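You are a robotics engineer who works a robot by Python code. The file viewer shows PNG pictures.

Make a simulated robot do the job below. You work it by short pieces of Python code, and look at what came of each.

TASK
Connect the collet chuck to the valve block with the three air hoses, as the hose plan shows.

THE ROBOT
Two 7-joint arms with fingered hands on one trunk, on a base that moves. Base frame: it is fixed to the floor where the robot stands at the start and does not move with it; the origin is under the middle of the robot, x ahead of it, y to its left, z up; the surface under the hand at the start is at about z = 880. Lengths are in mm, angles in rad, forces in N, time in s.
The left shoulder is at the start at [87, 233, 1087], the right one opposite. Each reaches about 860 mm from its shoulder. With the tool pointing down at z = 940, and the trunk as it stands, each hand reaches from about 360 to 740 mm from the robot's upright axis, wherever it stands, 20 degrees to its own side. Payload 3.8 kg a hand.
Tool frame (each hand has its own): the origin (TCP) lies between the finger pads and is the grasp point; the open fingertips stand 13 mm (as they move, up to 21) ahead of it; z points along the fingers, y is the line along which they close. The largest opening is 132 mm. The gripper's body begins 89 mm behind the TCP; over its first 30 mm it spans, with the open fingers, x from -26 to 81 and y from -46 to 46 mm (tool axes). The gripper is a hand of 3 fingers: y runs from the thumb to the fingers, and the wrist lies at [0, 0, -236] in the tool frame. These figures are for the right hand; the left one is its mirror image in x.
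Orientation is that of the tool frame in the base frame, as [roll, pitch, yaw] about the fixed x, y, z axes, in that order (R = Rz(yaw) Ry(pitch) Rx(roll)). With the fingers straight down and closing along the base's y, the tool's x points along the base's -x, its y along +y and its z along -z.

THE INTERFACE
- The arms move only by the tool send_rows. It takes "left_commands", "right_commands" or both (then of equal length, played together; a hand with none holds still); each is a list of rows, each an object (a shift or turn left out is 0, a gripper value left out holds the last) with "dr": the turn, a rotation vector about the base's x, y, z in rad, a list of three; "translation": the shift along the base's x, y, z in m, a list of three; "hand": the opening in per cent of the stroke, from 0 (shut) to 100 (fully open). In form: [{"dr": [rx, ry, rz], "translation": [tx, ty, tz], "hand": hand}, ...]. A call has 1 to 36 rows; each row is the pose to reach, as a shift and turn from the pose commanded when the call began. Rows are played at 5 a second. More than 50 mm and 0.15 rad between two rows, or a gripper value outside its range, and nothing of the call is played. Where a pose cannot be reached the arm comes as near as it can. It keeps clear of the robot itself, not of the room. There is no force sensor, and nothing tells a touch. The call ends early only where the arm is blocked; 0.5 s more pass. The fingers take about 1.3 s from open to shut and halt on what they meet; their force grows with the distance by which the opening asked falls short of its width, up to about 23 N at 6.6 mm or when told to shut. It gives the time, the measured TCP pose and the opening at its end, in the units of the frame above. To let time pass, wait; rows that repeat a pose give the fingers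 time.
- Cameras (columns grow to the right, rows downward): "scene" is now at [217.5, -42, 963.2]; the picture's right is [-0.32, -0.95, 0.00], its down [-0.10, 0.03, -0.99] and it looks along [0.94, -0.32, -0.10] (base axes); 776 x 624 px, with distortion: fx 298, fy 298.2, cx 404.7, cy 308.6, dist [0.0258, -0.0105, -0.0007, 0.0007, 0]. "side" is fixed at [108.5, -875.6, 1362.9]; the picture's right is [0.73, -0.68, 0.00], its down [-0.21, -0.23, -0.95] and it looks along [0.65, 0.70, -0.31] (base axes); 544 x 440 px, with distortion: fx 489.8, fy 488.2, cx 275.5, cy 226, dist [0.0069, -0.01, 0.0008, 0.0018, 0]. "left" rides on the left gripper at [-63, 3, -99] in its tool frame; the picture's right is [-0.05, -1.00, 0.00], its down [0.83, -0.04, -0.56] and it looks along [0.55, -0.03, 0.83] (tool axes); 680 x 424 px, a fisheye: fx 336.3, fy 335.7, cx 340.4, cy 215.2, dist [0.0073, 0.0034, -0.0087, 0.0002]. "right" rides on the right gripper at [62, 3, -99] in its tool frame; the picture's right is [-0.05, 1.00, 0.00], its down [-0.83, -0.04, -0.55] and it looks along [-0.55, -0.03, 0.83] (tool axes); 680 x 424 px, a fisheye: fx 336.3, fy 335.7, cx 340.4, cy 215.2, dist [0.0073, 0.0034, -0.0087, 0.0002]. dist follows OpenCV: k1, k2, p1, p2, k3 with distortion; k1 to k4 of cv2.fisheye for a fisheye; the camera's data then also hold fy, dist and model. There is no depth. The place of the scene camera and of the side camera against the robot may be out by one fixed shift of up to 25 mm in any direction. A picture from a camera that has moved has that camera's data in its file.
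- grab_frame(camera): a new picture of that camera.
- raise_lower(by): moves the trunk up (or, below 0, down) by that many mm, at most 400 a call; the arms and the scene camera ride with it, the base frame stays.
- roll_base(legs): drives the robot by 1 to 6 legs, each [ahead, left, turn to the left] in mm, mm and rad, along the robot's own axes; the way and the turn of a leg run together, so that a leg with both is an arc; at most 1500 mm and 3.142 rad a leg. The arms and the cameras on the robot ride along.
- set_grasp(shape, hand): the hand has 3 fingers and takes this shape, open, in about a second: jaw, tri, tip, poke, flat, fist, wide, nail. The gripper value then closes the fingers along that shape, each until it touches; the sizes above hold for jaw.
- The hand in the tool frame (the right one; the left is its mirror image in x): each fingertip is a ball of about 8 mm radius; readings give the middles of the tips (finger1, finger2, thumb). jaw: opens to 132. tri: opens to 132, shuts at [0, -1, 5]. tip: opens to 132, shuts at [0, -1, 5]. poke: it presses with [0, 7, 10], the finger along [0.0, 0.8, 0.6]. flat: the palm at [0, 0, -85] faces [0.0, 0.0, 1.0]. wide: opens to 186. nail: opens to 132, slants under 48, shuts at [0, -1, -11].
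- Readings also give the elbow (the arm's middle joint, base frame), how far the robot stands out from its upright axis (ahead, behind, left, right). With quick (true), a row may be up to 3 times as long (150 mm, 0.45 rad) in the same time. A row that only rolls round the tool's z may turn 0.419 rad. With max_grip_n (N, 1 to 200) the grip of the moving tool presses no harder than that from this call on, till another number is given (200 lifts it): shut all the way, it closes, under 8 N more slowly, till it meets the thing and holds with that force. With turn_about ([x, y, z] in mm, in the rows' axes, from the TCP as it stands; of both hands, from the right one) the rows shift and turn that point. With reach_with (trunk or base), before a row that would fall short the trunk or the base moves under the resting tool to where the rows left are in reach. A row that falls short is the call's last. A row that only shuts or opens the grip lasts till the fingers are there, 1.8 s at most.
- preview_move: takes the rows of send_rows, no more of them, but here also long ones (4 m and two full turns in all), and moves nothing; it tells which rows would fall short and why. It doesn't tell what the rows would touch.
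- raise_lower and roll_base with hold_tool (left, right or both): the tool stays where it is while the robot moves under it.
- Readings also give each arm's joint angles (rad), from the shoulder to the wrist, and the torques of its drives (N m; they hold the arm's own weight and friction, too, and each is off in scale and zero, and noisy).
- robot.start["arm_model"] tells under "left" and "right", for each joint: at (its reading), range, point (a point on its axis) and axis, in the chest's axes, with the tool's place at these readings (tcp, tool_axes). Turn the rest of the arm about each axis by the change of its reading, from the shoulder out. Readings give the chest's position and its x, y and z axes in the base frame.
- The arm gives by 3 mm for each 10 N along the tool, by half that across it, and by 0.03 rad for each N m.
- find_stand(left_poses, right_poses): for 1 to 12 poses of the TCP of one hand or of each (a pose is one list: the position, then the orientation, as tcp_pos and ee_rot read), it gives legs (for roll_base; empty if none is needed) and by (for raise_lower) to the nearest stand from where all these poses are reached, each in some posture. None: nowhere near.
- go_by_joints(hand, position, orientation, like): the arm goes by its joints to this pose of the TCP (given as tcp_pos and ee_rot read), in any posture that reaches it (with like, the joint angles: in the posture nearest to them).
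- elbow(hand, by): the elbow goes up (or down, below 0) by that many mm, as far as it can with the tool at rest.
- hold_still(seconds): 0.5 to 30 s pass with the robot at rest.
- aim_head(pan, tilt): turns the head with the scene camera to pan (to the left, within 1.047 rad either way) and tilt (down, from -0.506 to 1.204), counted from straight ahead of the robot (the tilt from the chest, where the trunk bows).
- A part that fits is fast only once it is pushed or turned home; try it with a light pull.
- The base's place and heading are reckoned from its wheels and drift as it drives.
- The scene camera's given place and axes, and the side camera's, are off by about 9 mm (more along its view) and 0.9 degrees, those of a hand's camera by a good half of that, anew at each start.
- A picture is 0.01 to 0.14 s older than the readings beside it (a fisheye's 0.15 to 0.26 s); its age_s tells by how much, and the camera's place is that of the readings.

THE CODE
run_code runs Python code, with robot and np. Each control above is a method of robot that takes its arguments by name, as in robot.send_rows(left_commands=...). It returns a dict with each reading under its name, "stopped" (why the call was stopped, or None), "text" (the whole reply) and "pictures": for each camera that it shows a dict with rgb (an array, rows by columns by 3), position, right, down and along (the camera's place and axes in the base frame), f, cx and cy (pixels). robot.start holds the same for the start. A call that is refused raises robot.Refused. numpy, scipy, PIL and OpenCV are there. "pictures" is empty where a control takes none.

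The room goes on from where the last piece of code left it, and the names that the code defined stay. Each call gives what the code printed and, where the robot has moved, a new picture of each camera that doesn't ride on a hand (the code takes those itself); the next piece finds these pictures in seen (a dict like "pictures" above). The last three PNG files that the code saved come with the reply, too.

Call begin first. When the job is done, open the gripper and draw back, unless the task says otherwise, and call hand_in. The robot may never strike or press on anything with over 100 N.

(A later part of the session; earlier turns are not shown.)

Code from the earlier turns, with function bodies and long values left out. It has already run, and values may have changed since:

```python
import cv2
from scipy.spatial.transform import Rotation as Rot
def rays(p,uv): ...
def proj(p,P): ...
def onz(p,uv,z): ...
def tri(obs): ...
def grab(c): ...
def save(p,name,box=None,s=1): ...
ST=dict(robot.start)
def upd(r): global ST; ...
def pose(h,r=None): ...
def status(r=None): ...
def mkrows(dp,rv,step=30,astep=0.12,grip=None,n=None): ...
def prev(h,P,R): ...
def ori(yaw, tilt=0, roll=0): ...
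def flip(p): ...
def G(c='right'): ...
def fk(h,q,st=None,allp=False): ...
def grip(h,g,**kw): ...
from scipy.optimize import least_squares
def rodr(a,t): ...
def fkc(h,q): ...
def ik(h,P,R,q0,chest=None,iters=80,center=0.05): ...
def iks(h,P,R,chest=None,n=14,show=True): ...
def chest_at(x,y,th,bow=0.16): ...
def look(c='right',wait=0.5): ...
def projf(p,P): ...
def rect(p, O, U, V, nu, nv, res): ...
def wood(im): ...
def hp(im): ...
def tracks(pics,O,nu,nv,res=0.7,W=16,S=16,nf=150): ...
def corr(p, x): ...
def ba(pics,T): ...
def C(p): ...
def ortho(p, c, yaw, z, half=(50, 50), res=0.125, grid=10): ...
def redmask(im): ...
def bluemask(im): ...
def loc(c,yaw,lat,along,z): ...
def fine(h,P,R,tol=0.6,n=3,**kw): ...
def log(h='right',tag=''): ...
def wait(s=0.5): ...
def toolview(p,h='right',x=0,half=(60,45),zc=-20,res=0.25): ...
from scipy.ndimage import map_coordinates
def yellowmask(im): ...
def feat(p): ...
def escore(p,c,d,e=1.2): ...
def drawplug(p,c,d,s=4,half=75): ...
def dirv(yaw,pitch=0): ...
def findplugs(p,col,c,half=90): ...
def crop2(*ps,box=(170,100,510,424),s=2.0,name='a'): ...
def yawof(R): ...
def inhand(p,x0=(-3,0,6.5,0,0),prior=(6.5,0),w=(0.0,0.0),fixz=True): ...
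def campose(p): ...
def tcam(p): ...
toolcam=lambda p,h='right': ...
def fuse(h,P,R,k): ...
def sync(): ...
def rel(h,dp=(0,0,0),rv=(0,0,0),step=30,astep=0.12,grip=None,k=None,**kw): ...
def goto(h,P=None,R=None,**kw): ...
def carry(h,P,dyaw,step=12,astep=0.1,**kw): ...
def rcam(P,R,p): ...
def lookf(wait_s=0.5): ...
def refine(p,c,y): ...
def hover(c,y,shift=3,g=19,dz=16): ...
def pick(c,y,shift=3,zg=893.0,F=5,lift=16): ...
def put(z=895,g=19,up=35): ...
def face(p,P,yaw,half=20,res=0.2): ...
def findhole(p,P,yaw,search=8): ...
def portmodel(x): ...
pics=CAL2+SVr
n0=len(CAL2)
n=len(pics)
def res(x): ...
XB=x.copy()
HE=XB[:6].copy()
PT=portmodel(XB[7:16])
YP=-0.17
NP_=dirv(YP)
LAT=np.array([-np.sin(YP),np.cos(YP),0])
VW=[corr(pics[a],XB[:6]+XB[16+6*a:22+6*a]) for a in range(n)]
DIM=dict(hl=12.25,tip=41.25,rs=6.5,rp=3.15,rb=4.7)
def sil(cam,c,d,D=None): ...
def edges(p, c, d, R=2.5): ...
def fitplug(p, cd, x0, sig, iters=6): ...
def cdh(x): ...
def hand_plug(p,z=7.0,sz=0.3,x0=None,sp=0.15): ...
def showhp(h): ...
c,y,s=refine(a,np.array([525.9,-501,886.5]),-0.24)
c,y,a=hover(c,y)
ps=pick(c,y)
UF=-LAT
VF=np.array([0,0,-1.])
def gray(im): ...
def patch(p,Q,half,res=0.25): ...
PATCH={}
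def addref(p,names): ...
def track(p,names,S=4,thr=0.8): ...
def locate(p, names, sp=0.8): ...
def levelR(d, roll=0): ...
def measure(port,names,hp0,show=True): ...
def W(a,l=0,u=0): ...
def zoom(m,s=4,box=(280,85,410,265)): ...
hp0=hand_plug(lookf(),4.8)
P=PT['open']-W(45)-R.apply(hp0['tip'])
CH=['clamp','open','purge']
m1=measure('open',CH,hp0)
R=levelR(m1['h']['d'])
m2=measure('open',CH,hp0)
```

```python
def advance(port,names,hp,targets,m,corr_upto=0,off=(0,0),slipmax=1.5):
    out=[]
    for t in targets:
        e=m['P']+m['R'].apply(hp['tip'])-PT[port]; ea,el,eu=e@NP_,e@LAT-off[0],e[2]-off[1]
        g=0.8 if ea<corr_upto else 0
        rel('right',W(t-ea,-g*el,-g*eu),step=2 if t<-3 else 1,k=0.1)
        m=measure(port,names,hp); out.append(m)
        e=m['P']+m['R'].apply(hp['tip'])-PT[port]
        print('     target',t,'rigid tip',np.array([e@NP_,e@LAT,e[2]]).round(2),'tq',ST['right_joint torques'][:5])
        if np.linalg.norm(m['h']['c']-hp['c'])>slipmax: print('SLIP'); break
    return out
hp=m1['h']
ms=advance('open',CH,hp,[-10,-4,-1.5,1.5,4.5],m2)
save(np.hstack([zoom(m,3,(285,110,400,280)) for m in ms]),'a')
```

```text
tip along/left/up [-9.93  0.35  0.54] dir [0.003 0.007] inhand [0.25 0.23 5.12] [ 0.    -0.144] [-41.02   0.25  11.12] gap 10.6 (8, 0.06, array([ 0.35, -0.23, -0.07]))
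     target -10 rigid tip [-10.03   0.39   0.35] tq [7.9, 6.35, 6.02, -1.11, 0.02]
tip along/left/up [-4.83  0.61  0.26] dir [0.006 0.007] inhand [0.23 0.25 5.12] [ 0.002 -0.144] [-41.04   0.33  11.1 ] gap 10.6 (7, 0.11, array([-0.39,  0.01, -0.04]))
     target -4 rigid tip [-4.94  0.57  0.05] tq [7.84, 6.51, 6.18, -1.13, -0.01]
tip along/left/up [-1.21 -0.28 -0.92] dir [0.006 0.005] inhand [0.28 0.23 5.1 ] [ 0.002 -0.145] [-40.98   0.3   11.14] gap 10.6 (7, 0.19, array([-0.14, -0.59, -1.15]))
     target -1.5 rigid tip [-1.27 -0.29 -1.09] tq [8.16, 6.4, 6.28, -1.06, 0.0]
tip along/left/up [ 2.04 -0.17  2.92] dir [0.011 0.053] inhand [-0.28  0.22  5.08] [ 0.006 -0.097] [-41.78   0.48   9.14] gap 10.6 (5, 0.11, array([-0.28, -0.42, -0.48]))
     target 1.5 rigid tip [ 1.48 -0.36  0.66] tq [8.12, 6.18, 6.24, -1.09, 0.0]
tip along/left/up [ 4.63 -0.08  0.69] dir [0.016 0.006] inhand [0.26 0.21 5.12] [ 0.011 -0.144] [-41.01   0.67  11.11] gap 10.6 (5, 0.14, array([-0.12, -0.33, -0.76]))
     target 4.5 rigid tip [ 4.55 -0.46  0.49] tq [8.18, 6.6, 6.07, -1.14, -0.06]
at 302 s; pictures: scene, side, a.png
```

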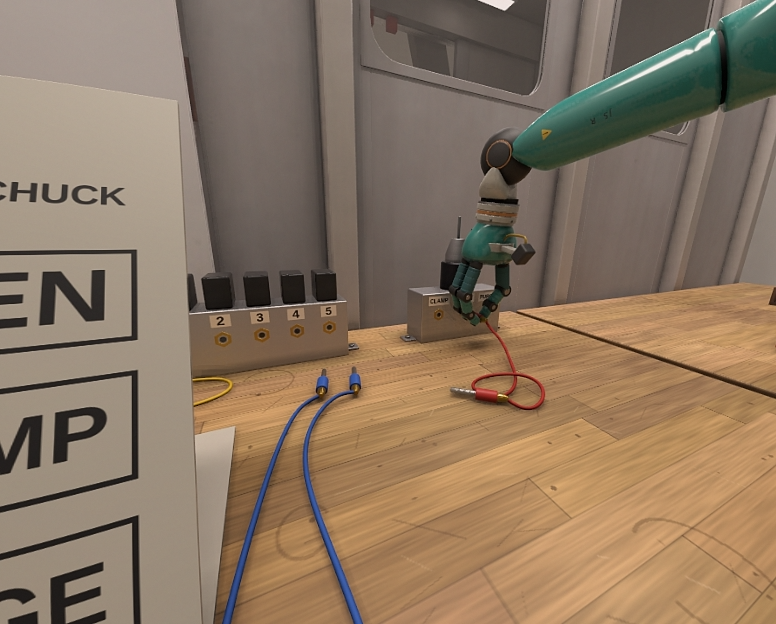

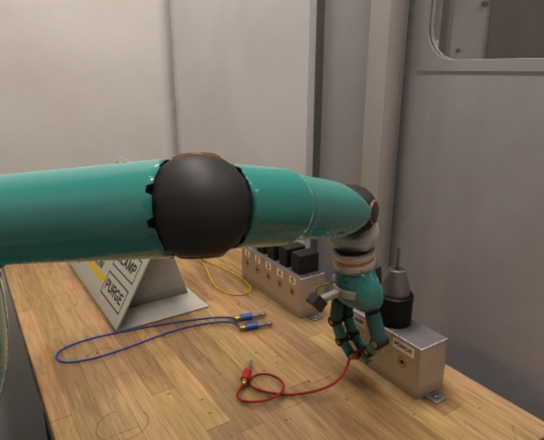

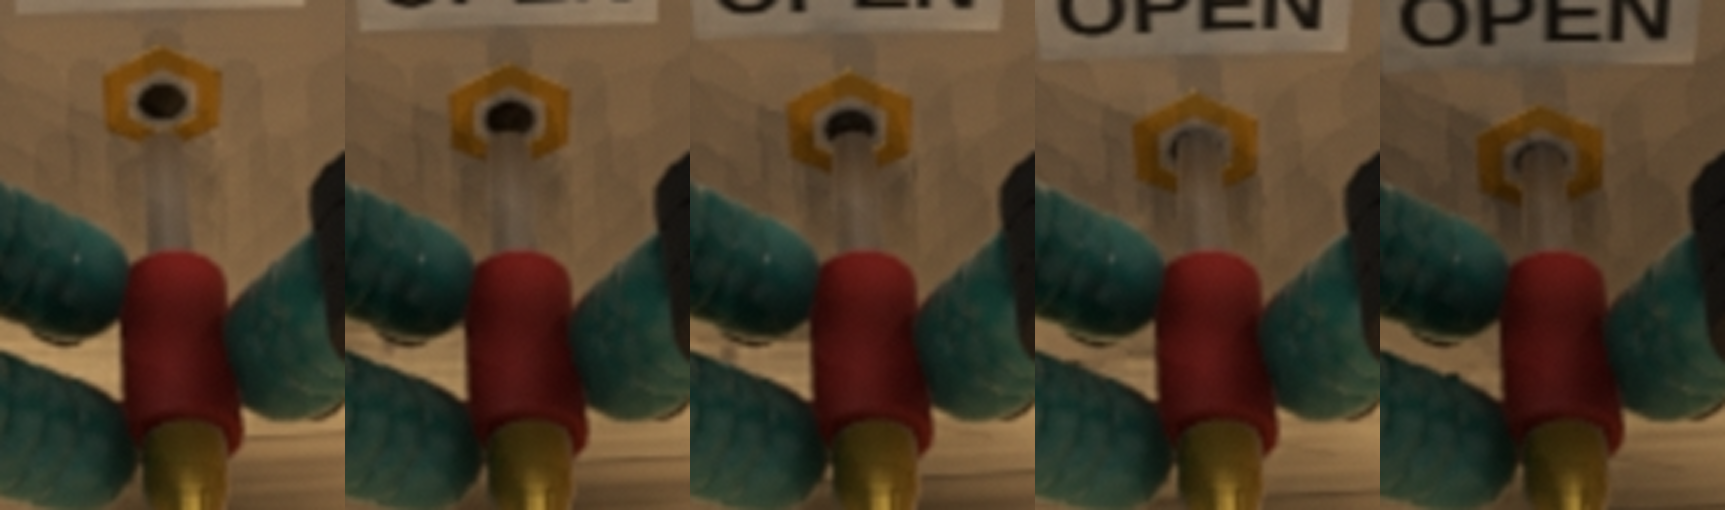

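```python
ms=advance('open',CH,hp,[8,12,15,17,19],ms[-1],corr_upto=30)
save(np.hstack([zoom(m,3,(285,110,400,280)) for m in ms]),'a'); save(ms[-1]['p'],'b',s=1.5)
```

```text
tip along/left/up [ 7.31 -0.09 -1.46] dir [ 0.014 -0.043] inhand [0.77 0.27 4.94] [ 0.009 -0.194] [-40.15   0.63  12.97] gap 10.6 (5, 0.15, array([ 0.05, -0.63, -0.68]))
     target 8 rigid tip [ 7.8  -0.44  0.3 ] tq [8.31, 6.79, 6.18, -1.08, -0.04]
tip along/left/up [11.13 -0.12 -0.01] dir [0.005 0.005] inhand [ 0.6  -0.01  5.08] [ 0.    -0.146] [-40.66  -0.01  11.13] gap 10.8 (5, 0.1, array([-0.26, -0.47, -0.87]))
     target 12 rigid tip [11.39  0.18 -0.14] tq [9.16, 5.96, 6.87, -1.35, -0.31]
tip along/left/up [13.11 -0.14 -1.82] dir [ 0.014 -0.043] inhand [1.11 0.06 4.94] [ 0.008 -0.192] [-39.82   0.4   12.92] gap 10.6 (4, 0.12, array([-0.93, -0.55, -0.97]))
     target 15 rigid tip [13.93 -0.25 -0.06] tq [9.23, 5.87, 6.79, -1.28, -0.3]
tip along/left/up [16.7  -0.2  -0.03] dir [ 0.013 -0.006] inhand [0.74 0.08 5.02] [ 0.008 -0.156] [-40.45   0.42  11.51] gap 10.6 (4, 0.16, array([-0.41, -1.1 , -0.54]))
     target 17 rigid tip [17.11 -0.33  0.25] tq [8.93, 6.2, 6.64, -1.89, -0.51]
tip along/left/up [17.93  0.26  0.06] dir [0.016 0.006] inhand [ 0.95 -0.03  5.05] [ 0.011 -0.143] [-40.33   0.44  10.98] gap 10.9 (4, 0.11, array([-0.71, -0.54, -0.44]))
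     target 19 rigid tip [18.54  0.11 -0.16] tq [9.79, 5.81, 7.19, -1.87, -0.55]
at 309 s; pictures: scene, side, a.png, b.png
```

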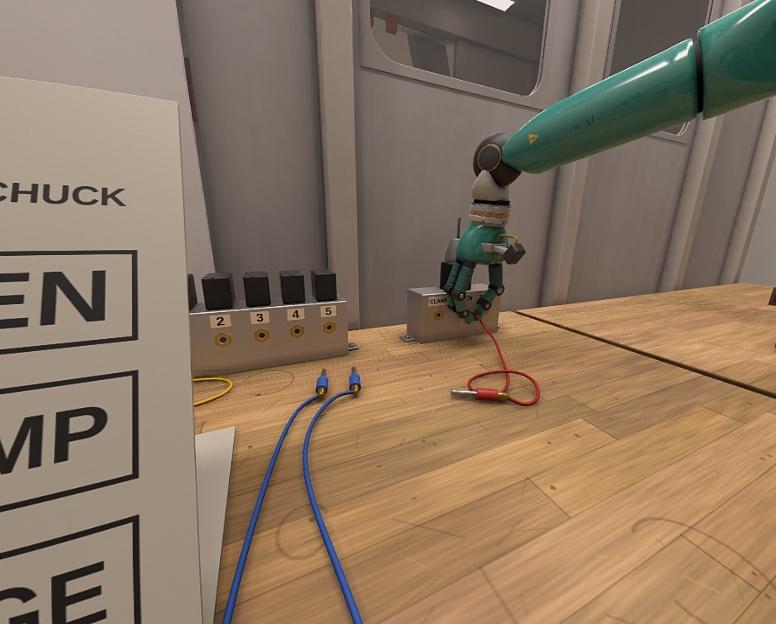

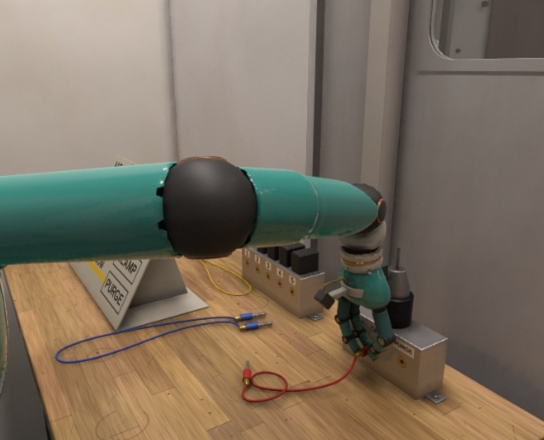

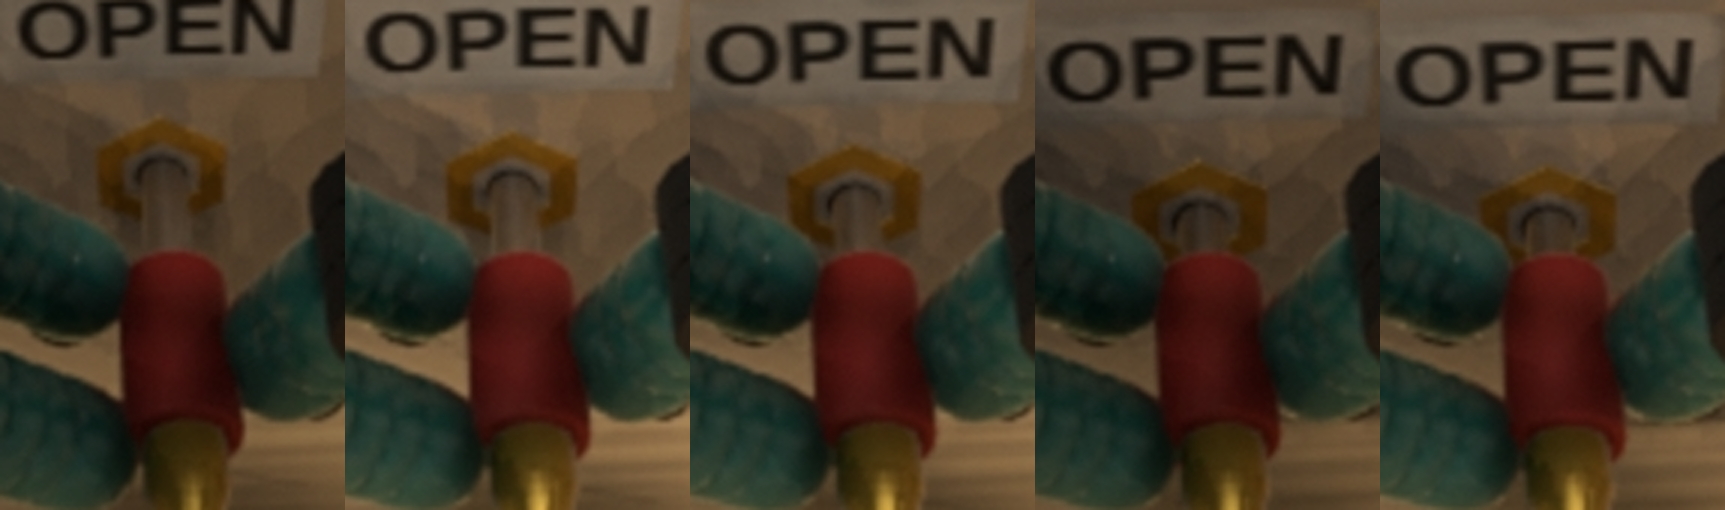

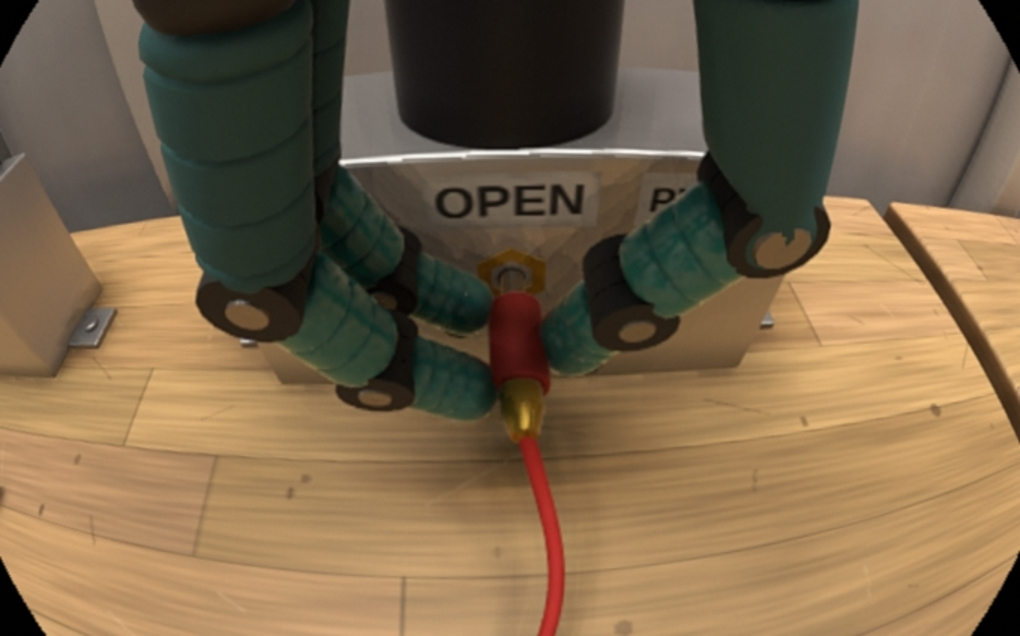

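```python
def depth(cam,port,d0):
    # fit only depth (and a small sag) of a plug whose pin is in the port
    def cd(x):
        d=Rot.from_rotvec([0,0,x[1]]).apply(dirv(YP,x[2])); return PT[port]+W(0,x[3],x[4])+d*(x[0]-DIM['tip']),d
    best=None
    sc=[(escore(cam,*cd([t,0,0,0,0]),1.5),t) for t in np.arange(d0-7,d0+7,0.5)]
    t=max(sc)[1]
    x,sd,e=fitplug(cam,cd,[t,0,0,0,0],[5,0.03,0.01,0.3,0.1])
    return x,cd(x)
def seat(port,names,d0):
    p=lookf(); P,R,cam=locate(p,names); x,(c,d)=depth(cam,port,d0)
    ch=R.inv().apply(c-P)
    print('depth %.2f'%x[0],'yaw %.3f pitch %.3f'%(x[1],x[2]),'sleeve in tool',ch.round(2),'gap',ST['right_finger_gap'],'tq',ST['right_joint torques'][:6],p.get('nobs'))
    return dict(p=p,P=P,R=R,cam=cam,dep=x[0],c=c,d=d,ch=ch)
s0=seat('open',CH,18)
grip('right',16); s1=seat('open',CH,18)
rel('right',W(-10.5),step=2); s2=seat('open',CH,18)
save(np.hstack([drawplug(s['cam'],s['c'],s['d'],s=3,half=85) for s in (s0,s1,s2)]),'a')
```

```text
depth 17.84 yaw 0.015 pitch 0.002 sleeve in tool [1.04 0.   4.92] gap 10.6 tq [9.86, 5.81, 7.14, -1.76, -0.55, -1.22] (4, 0.12, array([-0.58, -0.43, -0.29]))
depth 17.71 yaw 0.001 pitch 0.002 sleeve in tool [ 3.38 -0.2   5.  ] gap 20.7 tq [8.47, 6.7, 6.05, -1.09, 0.02, -0.11] (4, 0.22, array([ 0.76, -0.29,  0.08]))
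depth 18.12 yaw 0.007 pitch 0.004 sleeve in tool [-6.6   0.11  7.11] gap 20.7 tq [8.48, 5.79, 6.22, -1.33, 0.02, -0.13] (5, 0.1, array([ 0.63, -0.19,  0.21]))
at 314 s; pictures: scene, side, a.png
```

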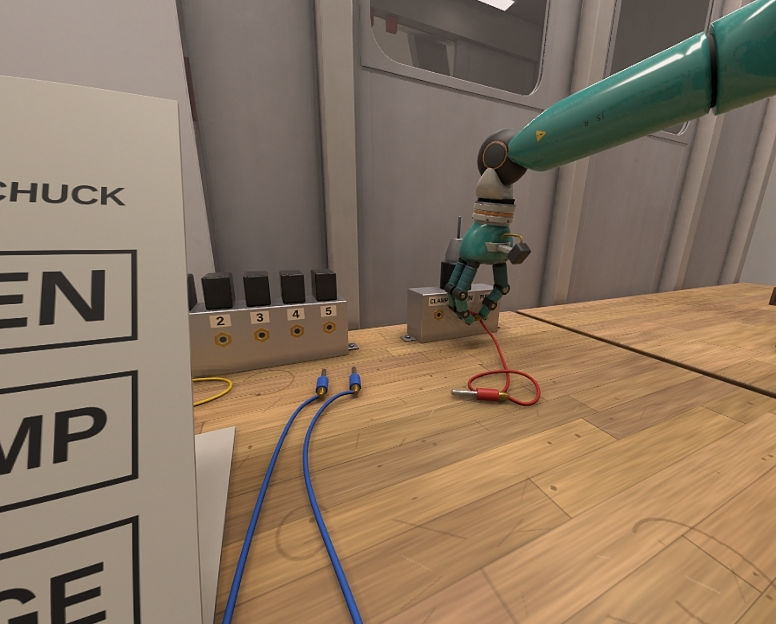

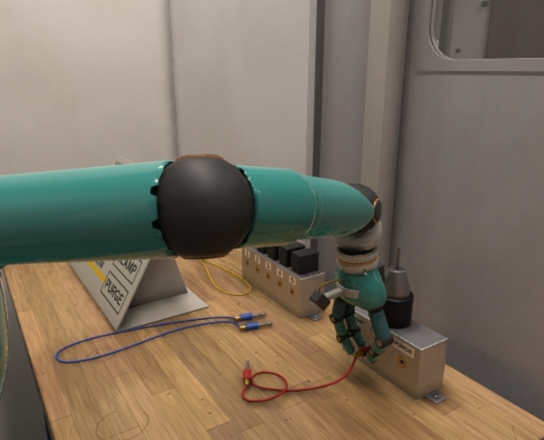

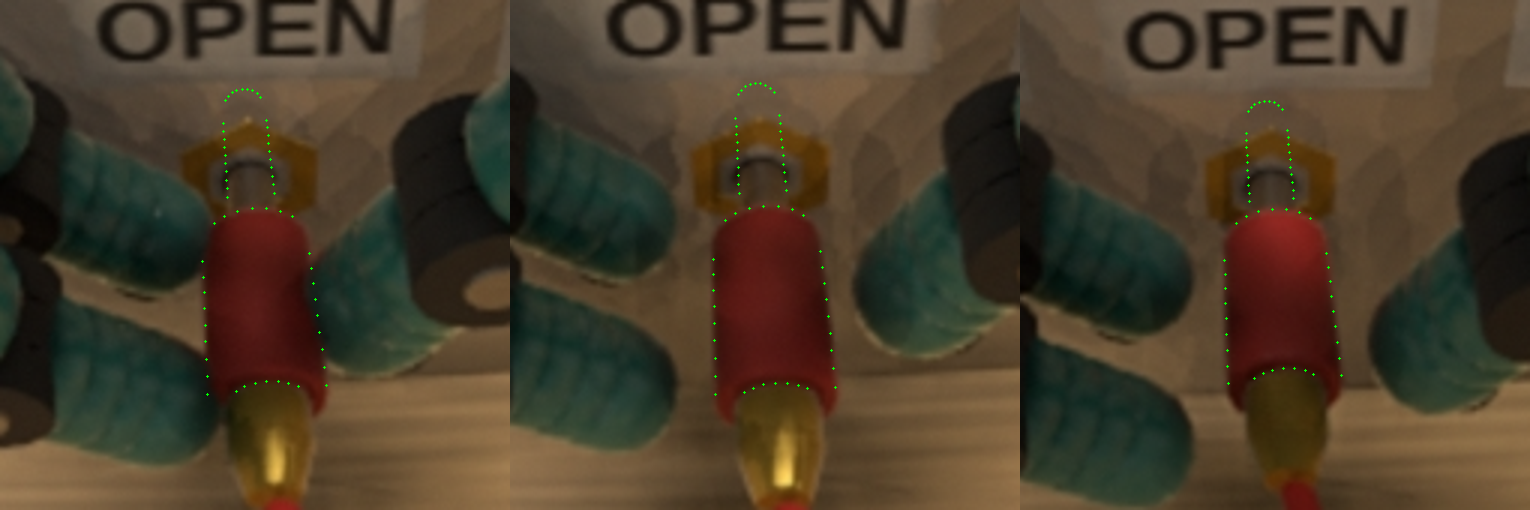

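```python
def force(tq0):
    # horizontal force on the TCP from wrist torques (joints 5, 6), along the port axis and to the left
    q=ST['right_joint angles']; p,Rt,pts,ax=fkc('right',q); Cc=np.array(ST['chest axes']).T
    J=np.cross(ax,p-pts)@Cc.T/1000; dt=np.array(ST['right_joint torques'])-tq0
    w=np.array([0.15,0.15,0.25,0.25,1,1,1])
    F=np.linalg.lstsq(J*w[:,None],dt*w,rcond=None)[0]
    return np.array([F@NP_,F@LAT,F[2]])
def regrip(s,want=(-10,0,5.5)):
    rel('right',s['R'].apply(s['ch']-np.array(want)),step=2)
regrip(s2); s3=seat('open',CH,18); tq0=np.array(ST['right_joint torques'])
grip('right',0,max_grip_n=10); s=seat('open',CH,18); print('F',force(tq0)); SS=[s]
for i in range(8):
    rel('right',W(2.5),step=1,k=0); s=seat('open',CH,s['dep']+1); F=force(tq0); print('    F',F.round(1)); SS.append(s)
    if F[0]>16 or s['ch'][0]>-7 or s['dep']>29: break
save(np.hstack([drawplug(s['cam'],s['c'],s['d'],s=3,half=85)[:,100:400] for s in SS[::2]+[SS[-1]]]),'a')
```

```text
depth 18.28 yaw 0.005 pitch 0.009 sleeve in tool [-11.2   -0.51   4.17] gap 20.7 tq [8.03, 6.53, 6.09, -1.17, 0.02, -0.13] (6, 0.12, array([ 0.11,  0.03, -0.86]))
depth 18.83 yaw -0.025 pitch 0.002 sleeve in tool [-11.87   0.19   4.2 ] gap 8.2 tq [8.28, 6.79, 6.25, -0.98, 0.0, -0.16] (5, 0.19, array([ 0.19, -0.36, -0.65]))
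F [0.024 0.03  0.491]
depth 18.82 yaw -0.014 pitch 0.006 sleeve in tool [-11.22   0.34   3.81] gap 8.0 tq [9.21, 6.55, 6.91, -1.72, -0.51, -0.88] (5, 0.13, array([-0.94, -0.79, -0.75]))
    F [ 3.9 -0.5  0.1]
depth 19.51 yaw -0.009 pitch 0.002 sleeve in tool [-11.04   0.39   4.05] gap 8.0 tq [10.09, 6.4, 7.79, -2.18, -0.87, -1.46] (5, 0.07, array([-1.72, -0.69, -0.81]))
    F [ 6.8 -0.6  0.5]
depth 20.35 yaw -0.008 pitch 0.004 sleeve in tool [-9.91  0.44  3.39] gap 8.0 tq [10.86, 6.26, 8.33, -2.67, -1.18, -1.86] (5, 0.13, array([-1.21, -0.59, -1.2 ]))
    F [ 8.9 -1.   0.8]
depth 20.23 yaw -0.007 pitch 0.002 sleeve in tool [-7.29  0.54  2.02] gap 7.7 tq [10.85, 6.1, 8.5, -2.17, -0.82, -1.56] (5, 0.16, array([-0.46, -0.66, -1.65]))
    F [ 6.9 -0.2  1.9]
depth 20.28 yaw -0.005 pitch 0.001 sleeve in tool [-5.78  0.9   1.19] gap 7.6 tq [11.61, 6.62, 8.94, -3.03, -1.19, -2.0] (5, 0.12, array([-0.94, -0.94, -1.93]))
    F [ 9.3 -1.   2.4]
at 323 s; pictures: scene, side, a.png
```

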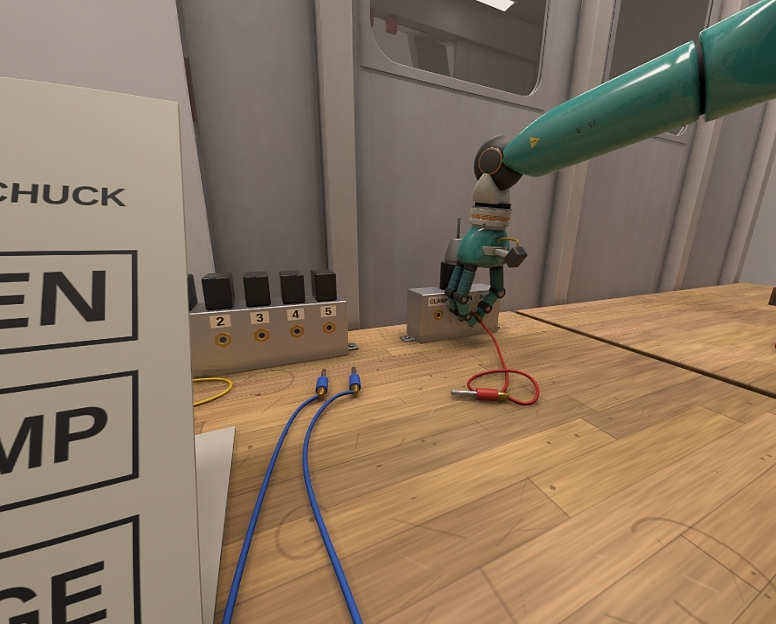

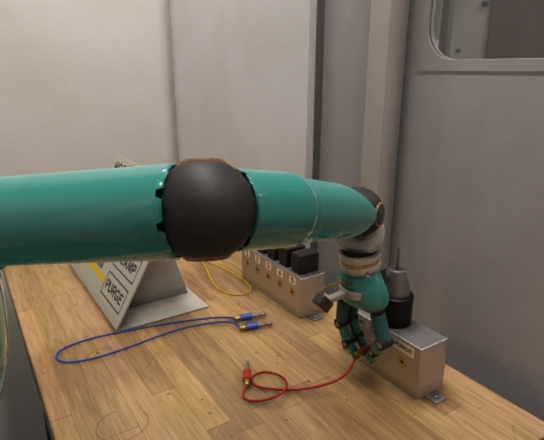

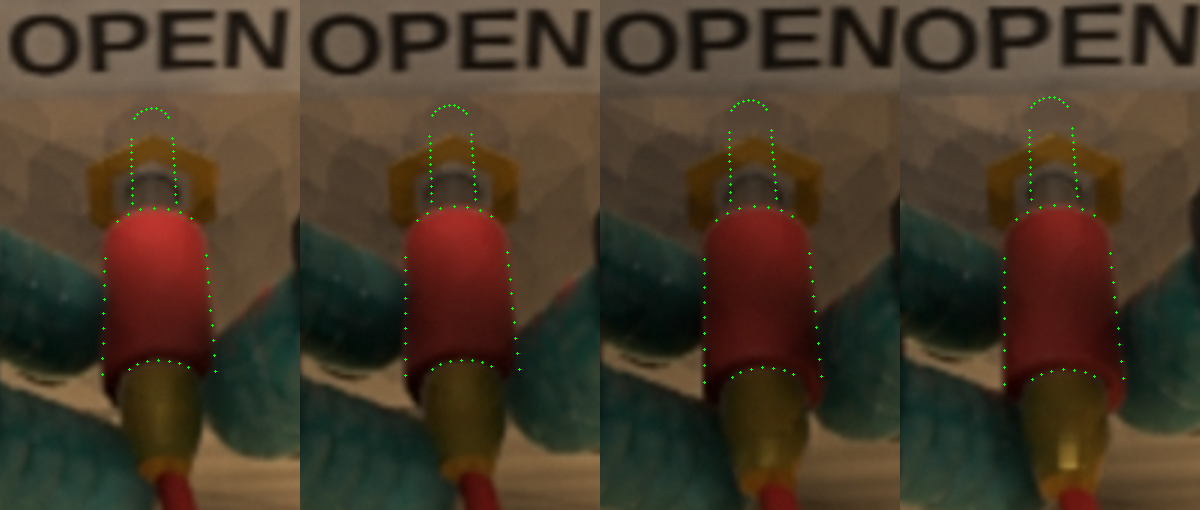

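```python
rel('right',W(-4),step=1,k=0); grip('right',16); s=seat('open',CH,20)
regrip(s,(-11,0,5.5)); s=seat('open',CH,20); regrip(s,(-11,0,5.5)); s=seat('open',CH,20); tq0=np.array(ST['right_joint torques'])
grip('right',0,max_grip_n=23); s=seat('open',CH,20); print('F',force(tq0)); SS=[s]
for i in range(9):
    rel('right',W(2.5),step=1,k=0); s=seat('open',CH,s['dep']+1); F=force(tq0); print('    F',F.round(1)); SS.append(s)
    if F[0]>20 or s['ch'][0]>-6.5 or s['dep']>29: break
save(np.hstack([drawplug(s['cam'],s['c'],s['d'],s=3,half=85)[:,100:400] for s in SS[::2]+[SS[-1]]]),'a')
```

```text
depth 19.80 yaw -0.005 pitch 0.001 sleeve in tool [-4.72 -0.26  3.46] gap 20.9 tq [8.36, 6.92, 6.1, -1.01, 0.04, -0.11] (5, 0.16, array([ 2.37, -0.95,  0.27]))
depth 20.08 yaw -0.008 pitch 0.004 sleeve in tool [-10.86   0.17   5.4 ] gap 20.9 tq [8.39, 6.07, 6.08, -1.14, 0.03, -0.08] (5, 0.15, array([ 1.58, -0.88,  0.19]))
depth 20.11 yaw -0.012 pitch 0.005 sleeve in tool [-10.68   0.13   5.35] gap 20.9 tq [8.29, 6.31, 6.06, -1.07, 0.01, -0.1] (5, 0.21, array([ 1.21, -0.83,  0.1 ]))
depth 20.13 yaw -0.015 pitch 0.006 sleeve in tool [-10.89   0.68   4.99] gap 6.0 tq [8.62, 6.9, 6.83, -0.76, 0.06, -0.26] (5, 0.25, array([ 0.87, -1.07, -0.28]))
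F [0.194 0.496 1.411]
depth 20.31 yaw -0.012 pitch 0.002 sleeve in tool [-10.41   0.52   4.51] gap 6.2 tq [10.26, 6.4, 8.16, -1.74, -0.47, -1.32] (5, 0.16, array([-0.16, -0.81, -0.63]))
    F [5.3 0.5 1.7]
depth 20.50 yaw -0.012 pitch 0.000 sleeve in tool [-10.27   0.59   4.4 ] gap 6.2 tq [11.25, 6.42, 8.67, -2.28, -0.79, -1.59] (5, 0.13, array([-1.2 , -0.82, -0.73]))
    F [ 6.9 -0.1  2.6]
depth 20.63 yaw -0.015 pitch 0.004 sleeve in tool [-9.82  0.61  3.88] gap 6.4 tq [11.46, 6.38, 8.95, -2.62, -1.2, -2.34] (5, 0.14, array([-1.77, -0.51, -1.17]))
    F [10.8 -0.3  1. ]
depth 24.69 yaw -0.021 pitch 0.003 sleeve in tool [-10.01   0.77   4.11] gap 6.5 tq [11.36, 6.45, 8.66, -3.07, -1.3, -2.04] (3, 0.05, array([-0.34, -1.15, -0.69]))
    F [ 9.9 -1.3  1.5]
depth 26.40 yaw -0.026 pitch 0.003 sleeve in tool [-9.9   0.8   4.13] gap 6.5 tq [11.77, 6.63, 9.02, -2.87, -1.34, -2.29] (3, 0.11, array([-0.6 , -1.3 , -0.57]))
    F [10.8 -1.   1.8]
depth 27.98 yaw -0.021 pitch -0.000 sleeve in tool [-9.78  0.82  4.02] gap 6.5 tq [12.05, 6.8, 9.06, -3.07, -1.47, -2.36] (3, 0.18, array([-0.69, -0.87, -0.74]))
    F [11.3 -1.4  2. ]
depth 30.57 yaw -0.020 pitch 0.004 sleeve in tool [-9.77  0.55  3.86] gap 6.5 tq [12.11, 6.22, 9.1, -2.46, -1.09, -2.58] (3, 0.13, array([-0.37, -0.65, -0.78]))
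    F [11.4  0.3  1.2]
at 339 s; pictures: scene, side, a.png
```

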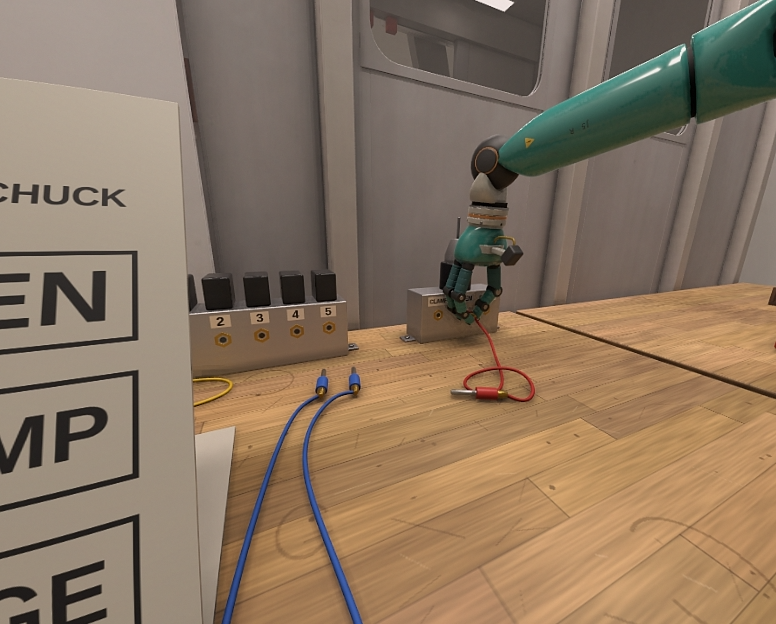

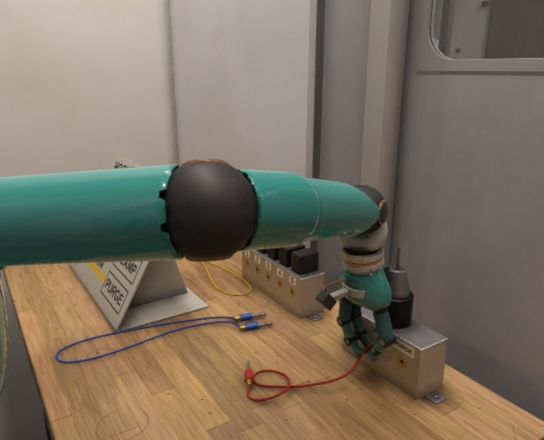

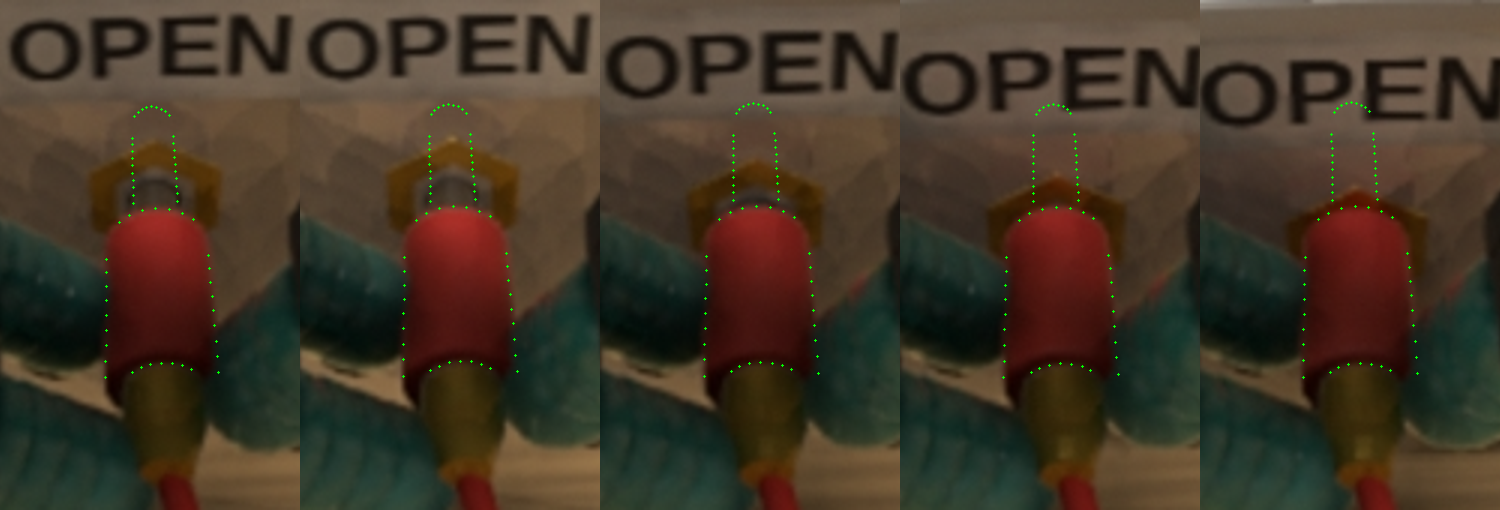

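```python
SS=[]
for i in range(4):
    rel('right',W(2.0),step=1,k=0); s=seat('open',CH,s['dep']); F=force(tq0); print('    F',F.round(1)); SS.append(s)
    if F[0]>17 or s['ch'][0]>-7: break
for i in range(6):
    rel('right',W(-4 if F[0]>5 else -2),step=1,k=0); s=seat('open',CH,s['dep']); F=force(tq0); print('    F',F.round(1))
    if F[0]<-4: break
SS.append(s)
rel('right',W(-F[0]*0.45),step=1,k=0)
grip('right',16); s=seat('open',CH,30); SS.append(s)
rel('right',W(-8,0,30),step=6); s=seat('open',CH,30); SS.append(s)
save(np.hstack([drawplug(s['cam'],s['c'],s['d'],s=3,half=85)[:,100:400] for s in SS[-4:]]),'a'); save(s['p'],'b',s=1.5)
```

```text
depth 30.88 yaw -0.009 pitch 0.010 sleeve in tool [-9.41  0.71  3.5 ] gap 6.5 tq [12.59, 6.14, 9.68, -3.2, -1.7, -3.31] (3, 0.18, array([-1.26, -0.75, -1.14]))
    F [15.5 -0.7  0.5]
depth 30.98 yaw -0.008 pitch 0.014 sleeve in tool [-9.03  0.8   3.04] gap 6.5 tq [13.24, 5.42, 10.1, -3.72, -2.0, -3.8] (3, 0.29, array([-1.85, -0.68, -1.28]))
    F [18.1 -0.9  0. ]
depth 30.19 yaw -0.018 pitch -0.001 sleeve in tool [-9.53  0.55  3.78] gap 6.5 tq [12.46, 4.96, 9.61, -2.27, -0.75, -2.43] (3, 0.19, array([ 0.52, -1.04, -0.38]))
    F [10.2  1.5  2.1]
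depth 30.09 yaw -0.018 pitch 0.001 sleeve in tool [-10.63   0.61   4.94] gap 6.5 tq [11.11, 6.37, 8.48, -2.11, -0.53, -1.35] (3, 0.68, array([ 1.89, -1.41,  0.64]))
    F [5.5 0.3 3. ]
depth 32.41 yaw -0.005 pitch 0.020 sleeve in tool [-12.19   0.36   4.53] gap 6.5 tq [10.05, 5.81, 7.44, -0.33, 0.65, -0.35] (3, 0.07, array([ 0.38, -0.69,  0.09]))
    F [-0.8  2.9  2.9]
depth 30.77 yaw -0.021 pitch 0.010 sleeve in tool [-11.21   0.53   4.84] gap 6.5 tq [9.8, 5.79, 7.16, -0.11, 1.05, 0.35] (3, 0.22, array([ 1.08, -0.73,  0.26]))
    F [-4.5  3.1  4.3]
depth 30.62 yaw -0.015 pitch 0.006 sleeve in tool [-10.86  -0.58   5.19] gap 22.7 tq [8.44, 6.88, 5.94, -1.05, 0.01, -0.13] (3, 0.08, array([-0.21, -0.06,  0.32]))
depth 30.46 yaw 0.027 pitch 0.006 sleeve in tool [-13.37  -1.93  36.87] gap 22.3 tq [8.37, 5.41, 6.25, -1.24, -0.01, -0.12] (2, 0.08, array([0.42, 0.29, 0.38]))
at 351 s; pictures: scene, side, a.png, b.png
```

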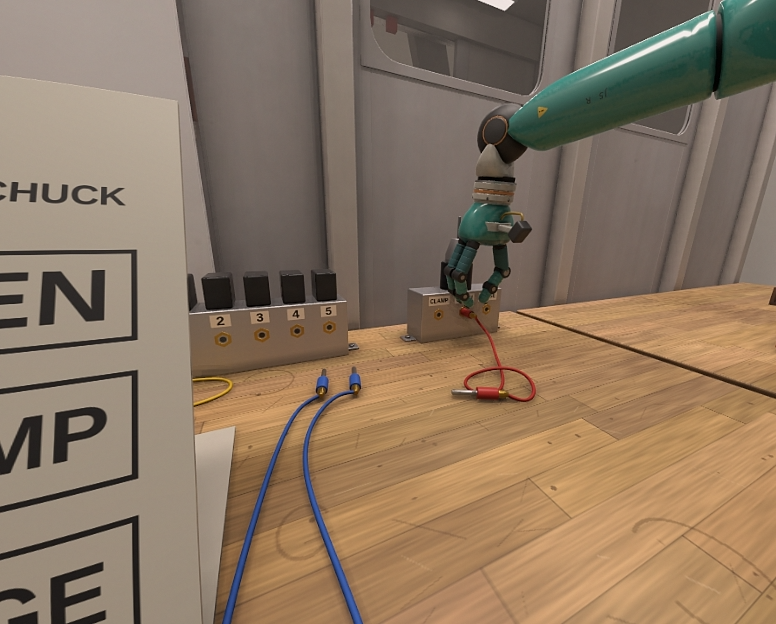

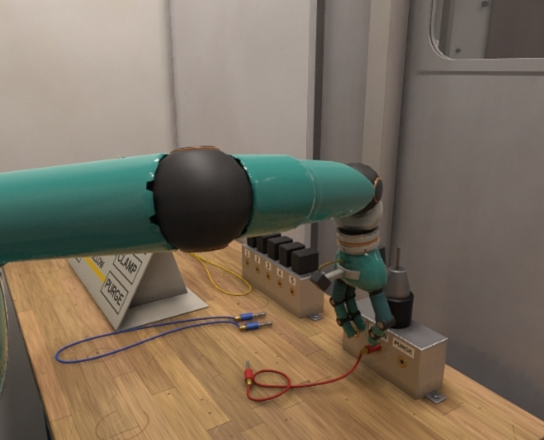

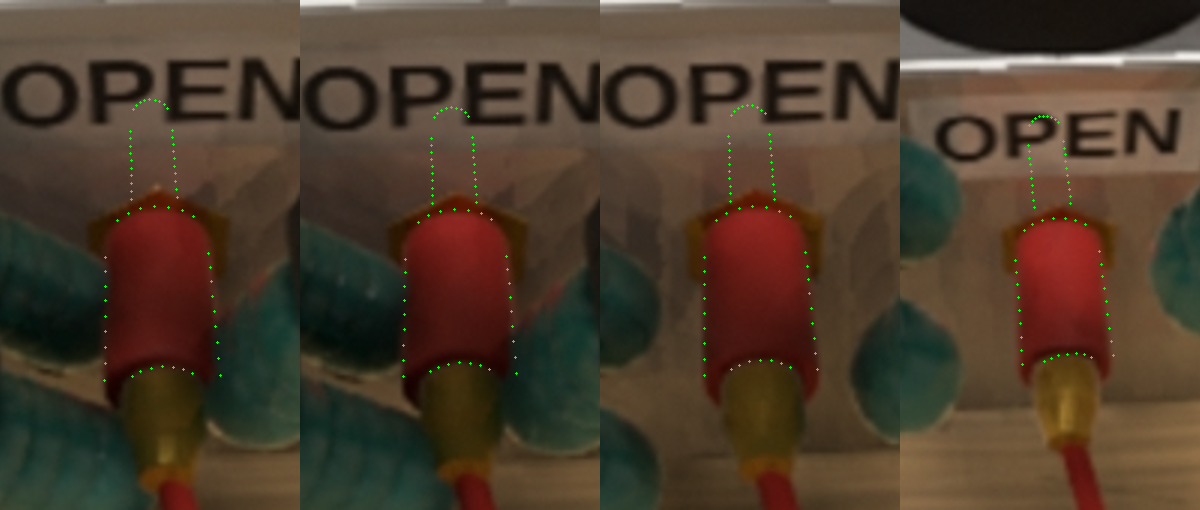

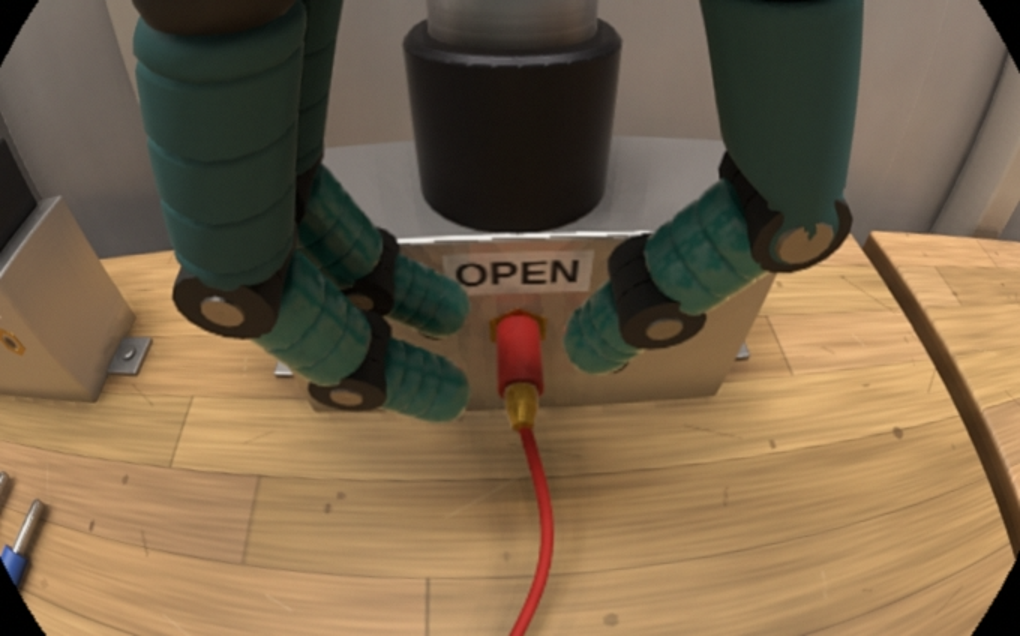

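```python
goto('right',(610,-440,1000),ori(-0.17,0.1),grip=100)
goto('right',(640,-260,990),ori(-0.17,0.1))
VS=[]
for P,R in [((665,-195,960),ori(-0.17,0.1,0.1)),((675,-190,1000),ori(0.5,0.1,0.15))]:
    goto('right',P,R); VS.append(lookf())
save(VS[0],'a',s=1.5); save(VS[1],'b',s=1.5)
p=VW[n0+10]
print('yellow plugs',onz(p,[(340,69),(359,69)],887),'loop',onz(p,[(355,209),(318,175),(385,180)],882))
print('foot',onz(p,np.array([(516,446),(559,161),(510,344),(350,357),(542,188)])/2,881))
print(findplugs(VS[0],'blue',(635,-225)))
status()
```

```text
yellow plugs [[812.574 319.69  887.   ]
 [850.208 309.306 887.   ]] loop [[ 709.529 -117.222  882.   ]
 [ 688.731  -52.858  882.   ]
 [ 753.057  -80.496  882.   ]]
foot [[ 621.061 -111.745  881.   ]
 [ 685.676  302.239  881.   ]
 [ 623.527  -25.275  881.   ]
 [ 528.691   -7.992  881.   ]
 [ 662.891  226.675  881.   ]]
[(array([ 628.018, -242.767,  886.5  ]), np.float64(-0.4020558932016982), np.float64(4.697342395782471)), (array([ 643.35 , -206.831,  886.5  ]), np.float64(-0.40240916999157683), np.float64(4.536630630493164))]
left [287.6, 363.9, 1089.8] [3.139, -0.001, -3.038] gap 39.5 jaw q [1.251, 2.25, -0.845, 2.443, -0.986, 1.477, -0.969] elb [16.4, 485.3, 1339.2]
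right [674.5, -190.2, 1001.2] [2.996, 0.101, -2.659] gap 131.6 jaw q [1.571, 1.059, -1.281, 1.41, -1.349, 1.431, 1.862] elb [439.4, -422.7, 1228.4]
t 357.6 base [109.8, -25.1, 0.1] trunk [-479.0, 3.0] out [589.0, 280.0, 598.0, 497.0] chest [94.7, -27.9, 1182.1] [0.9863, 0.102, -0.1293]
at 358 s; pictures: scene, side, a.png, b.png
```

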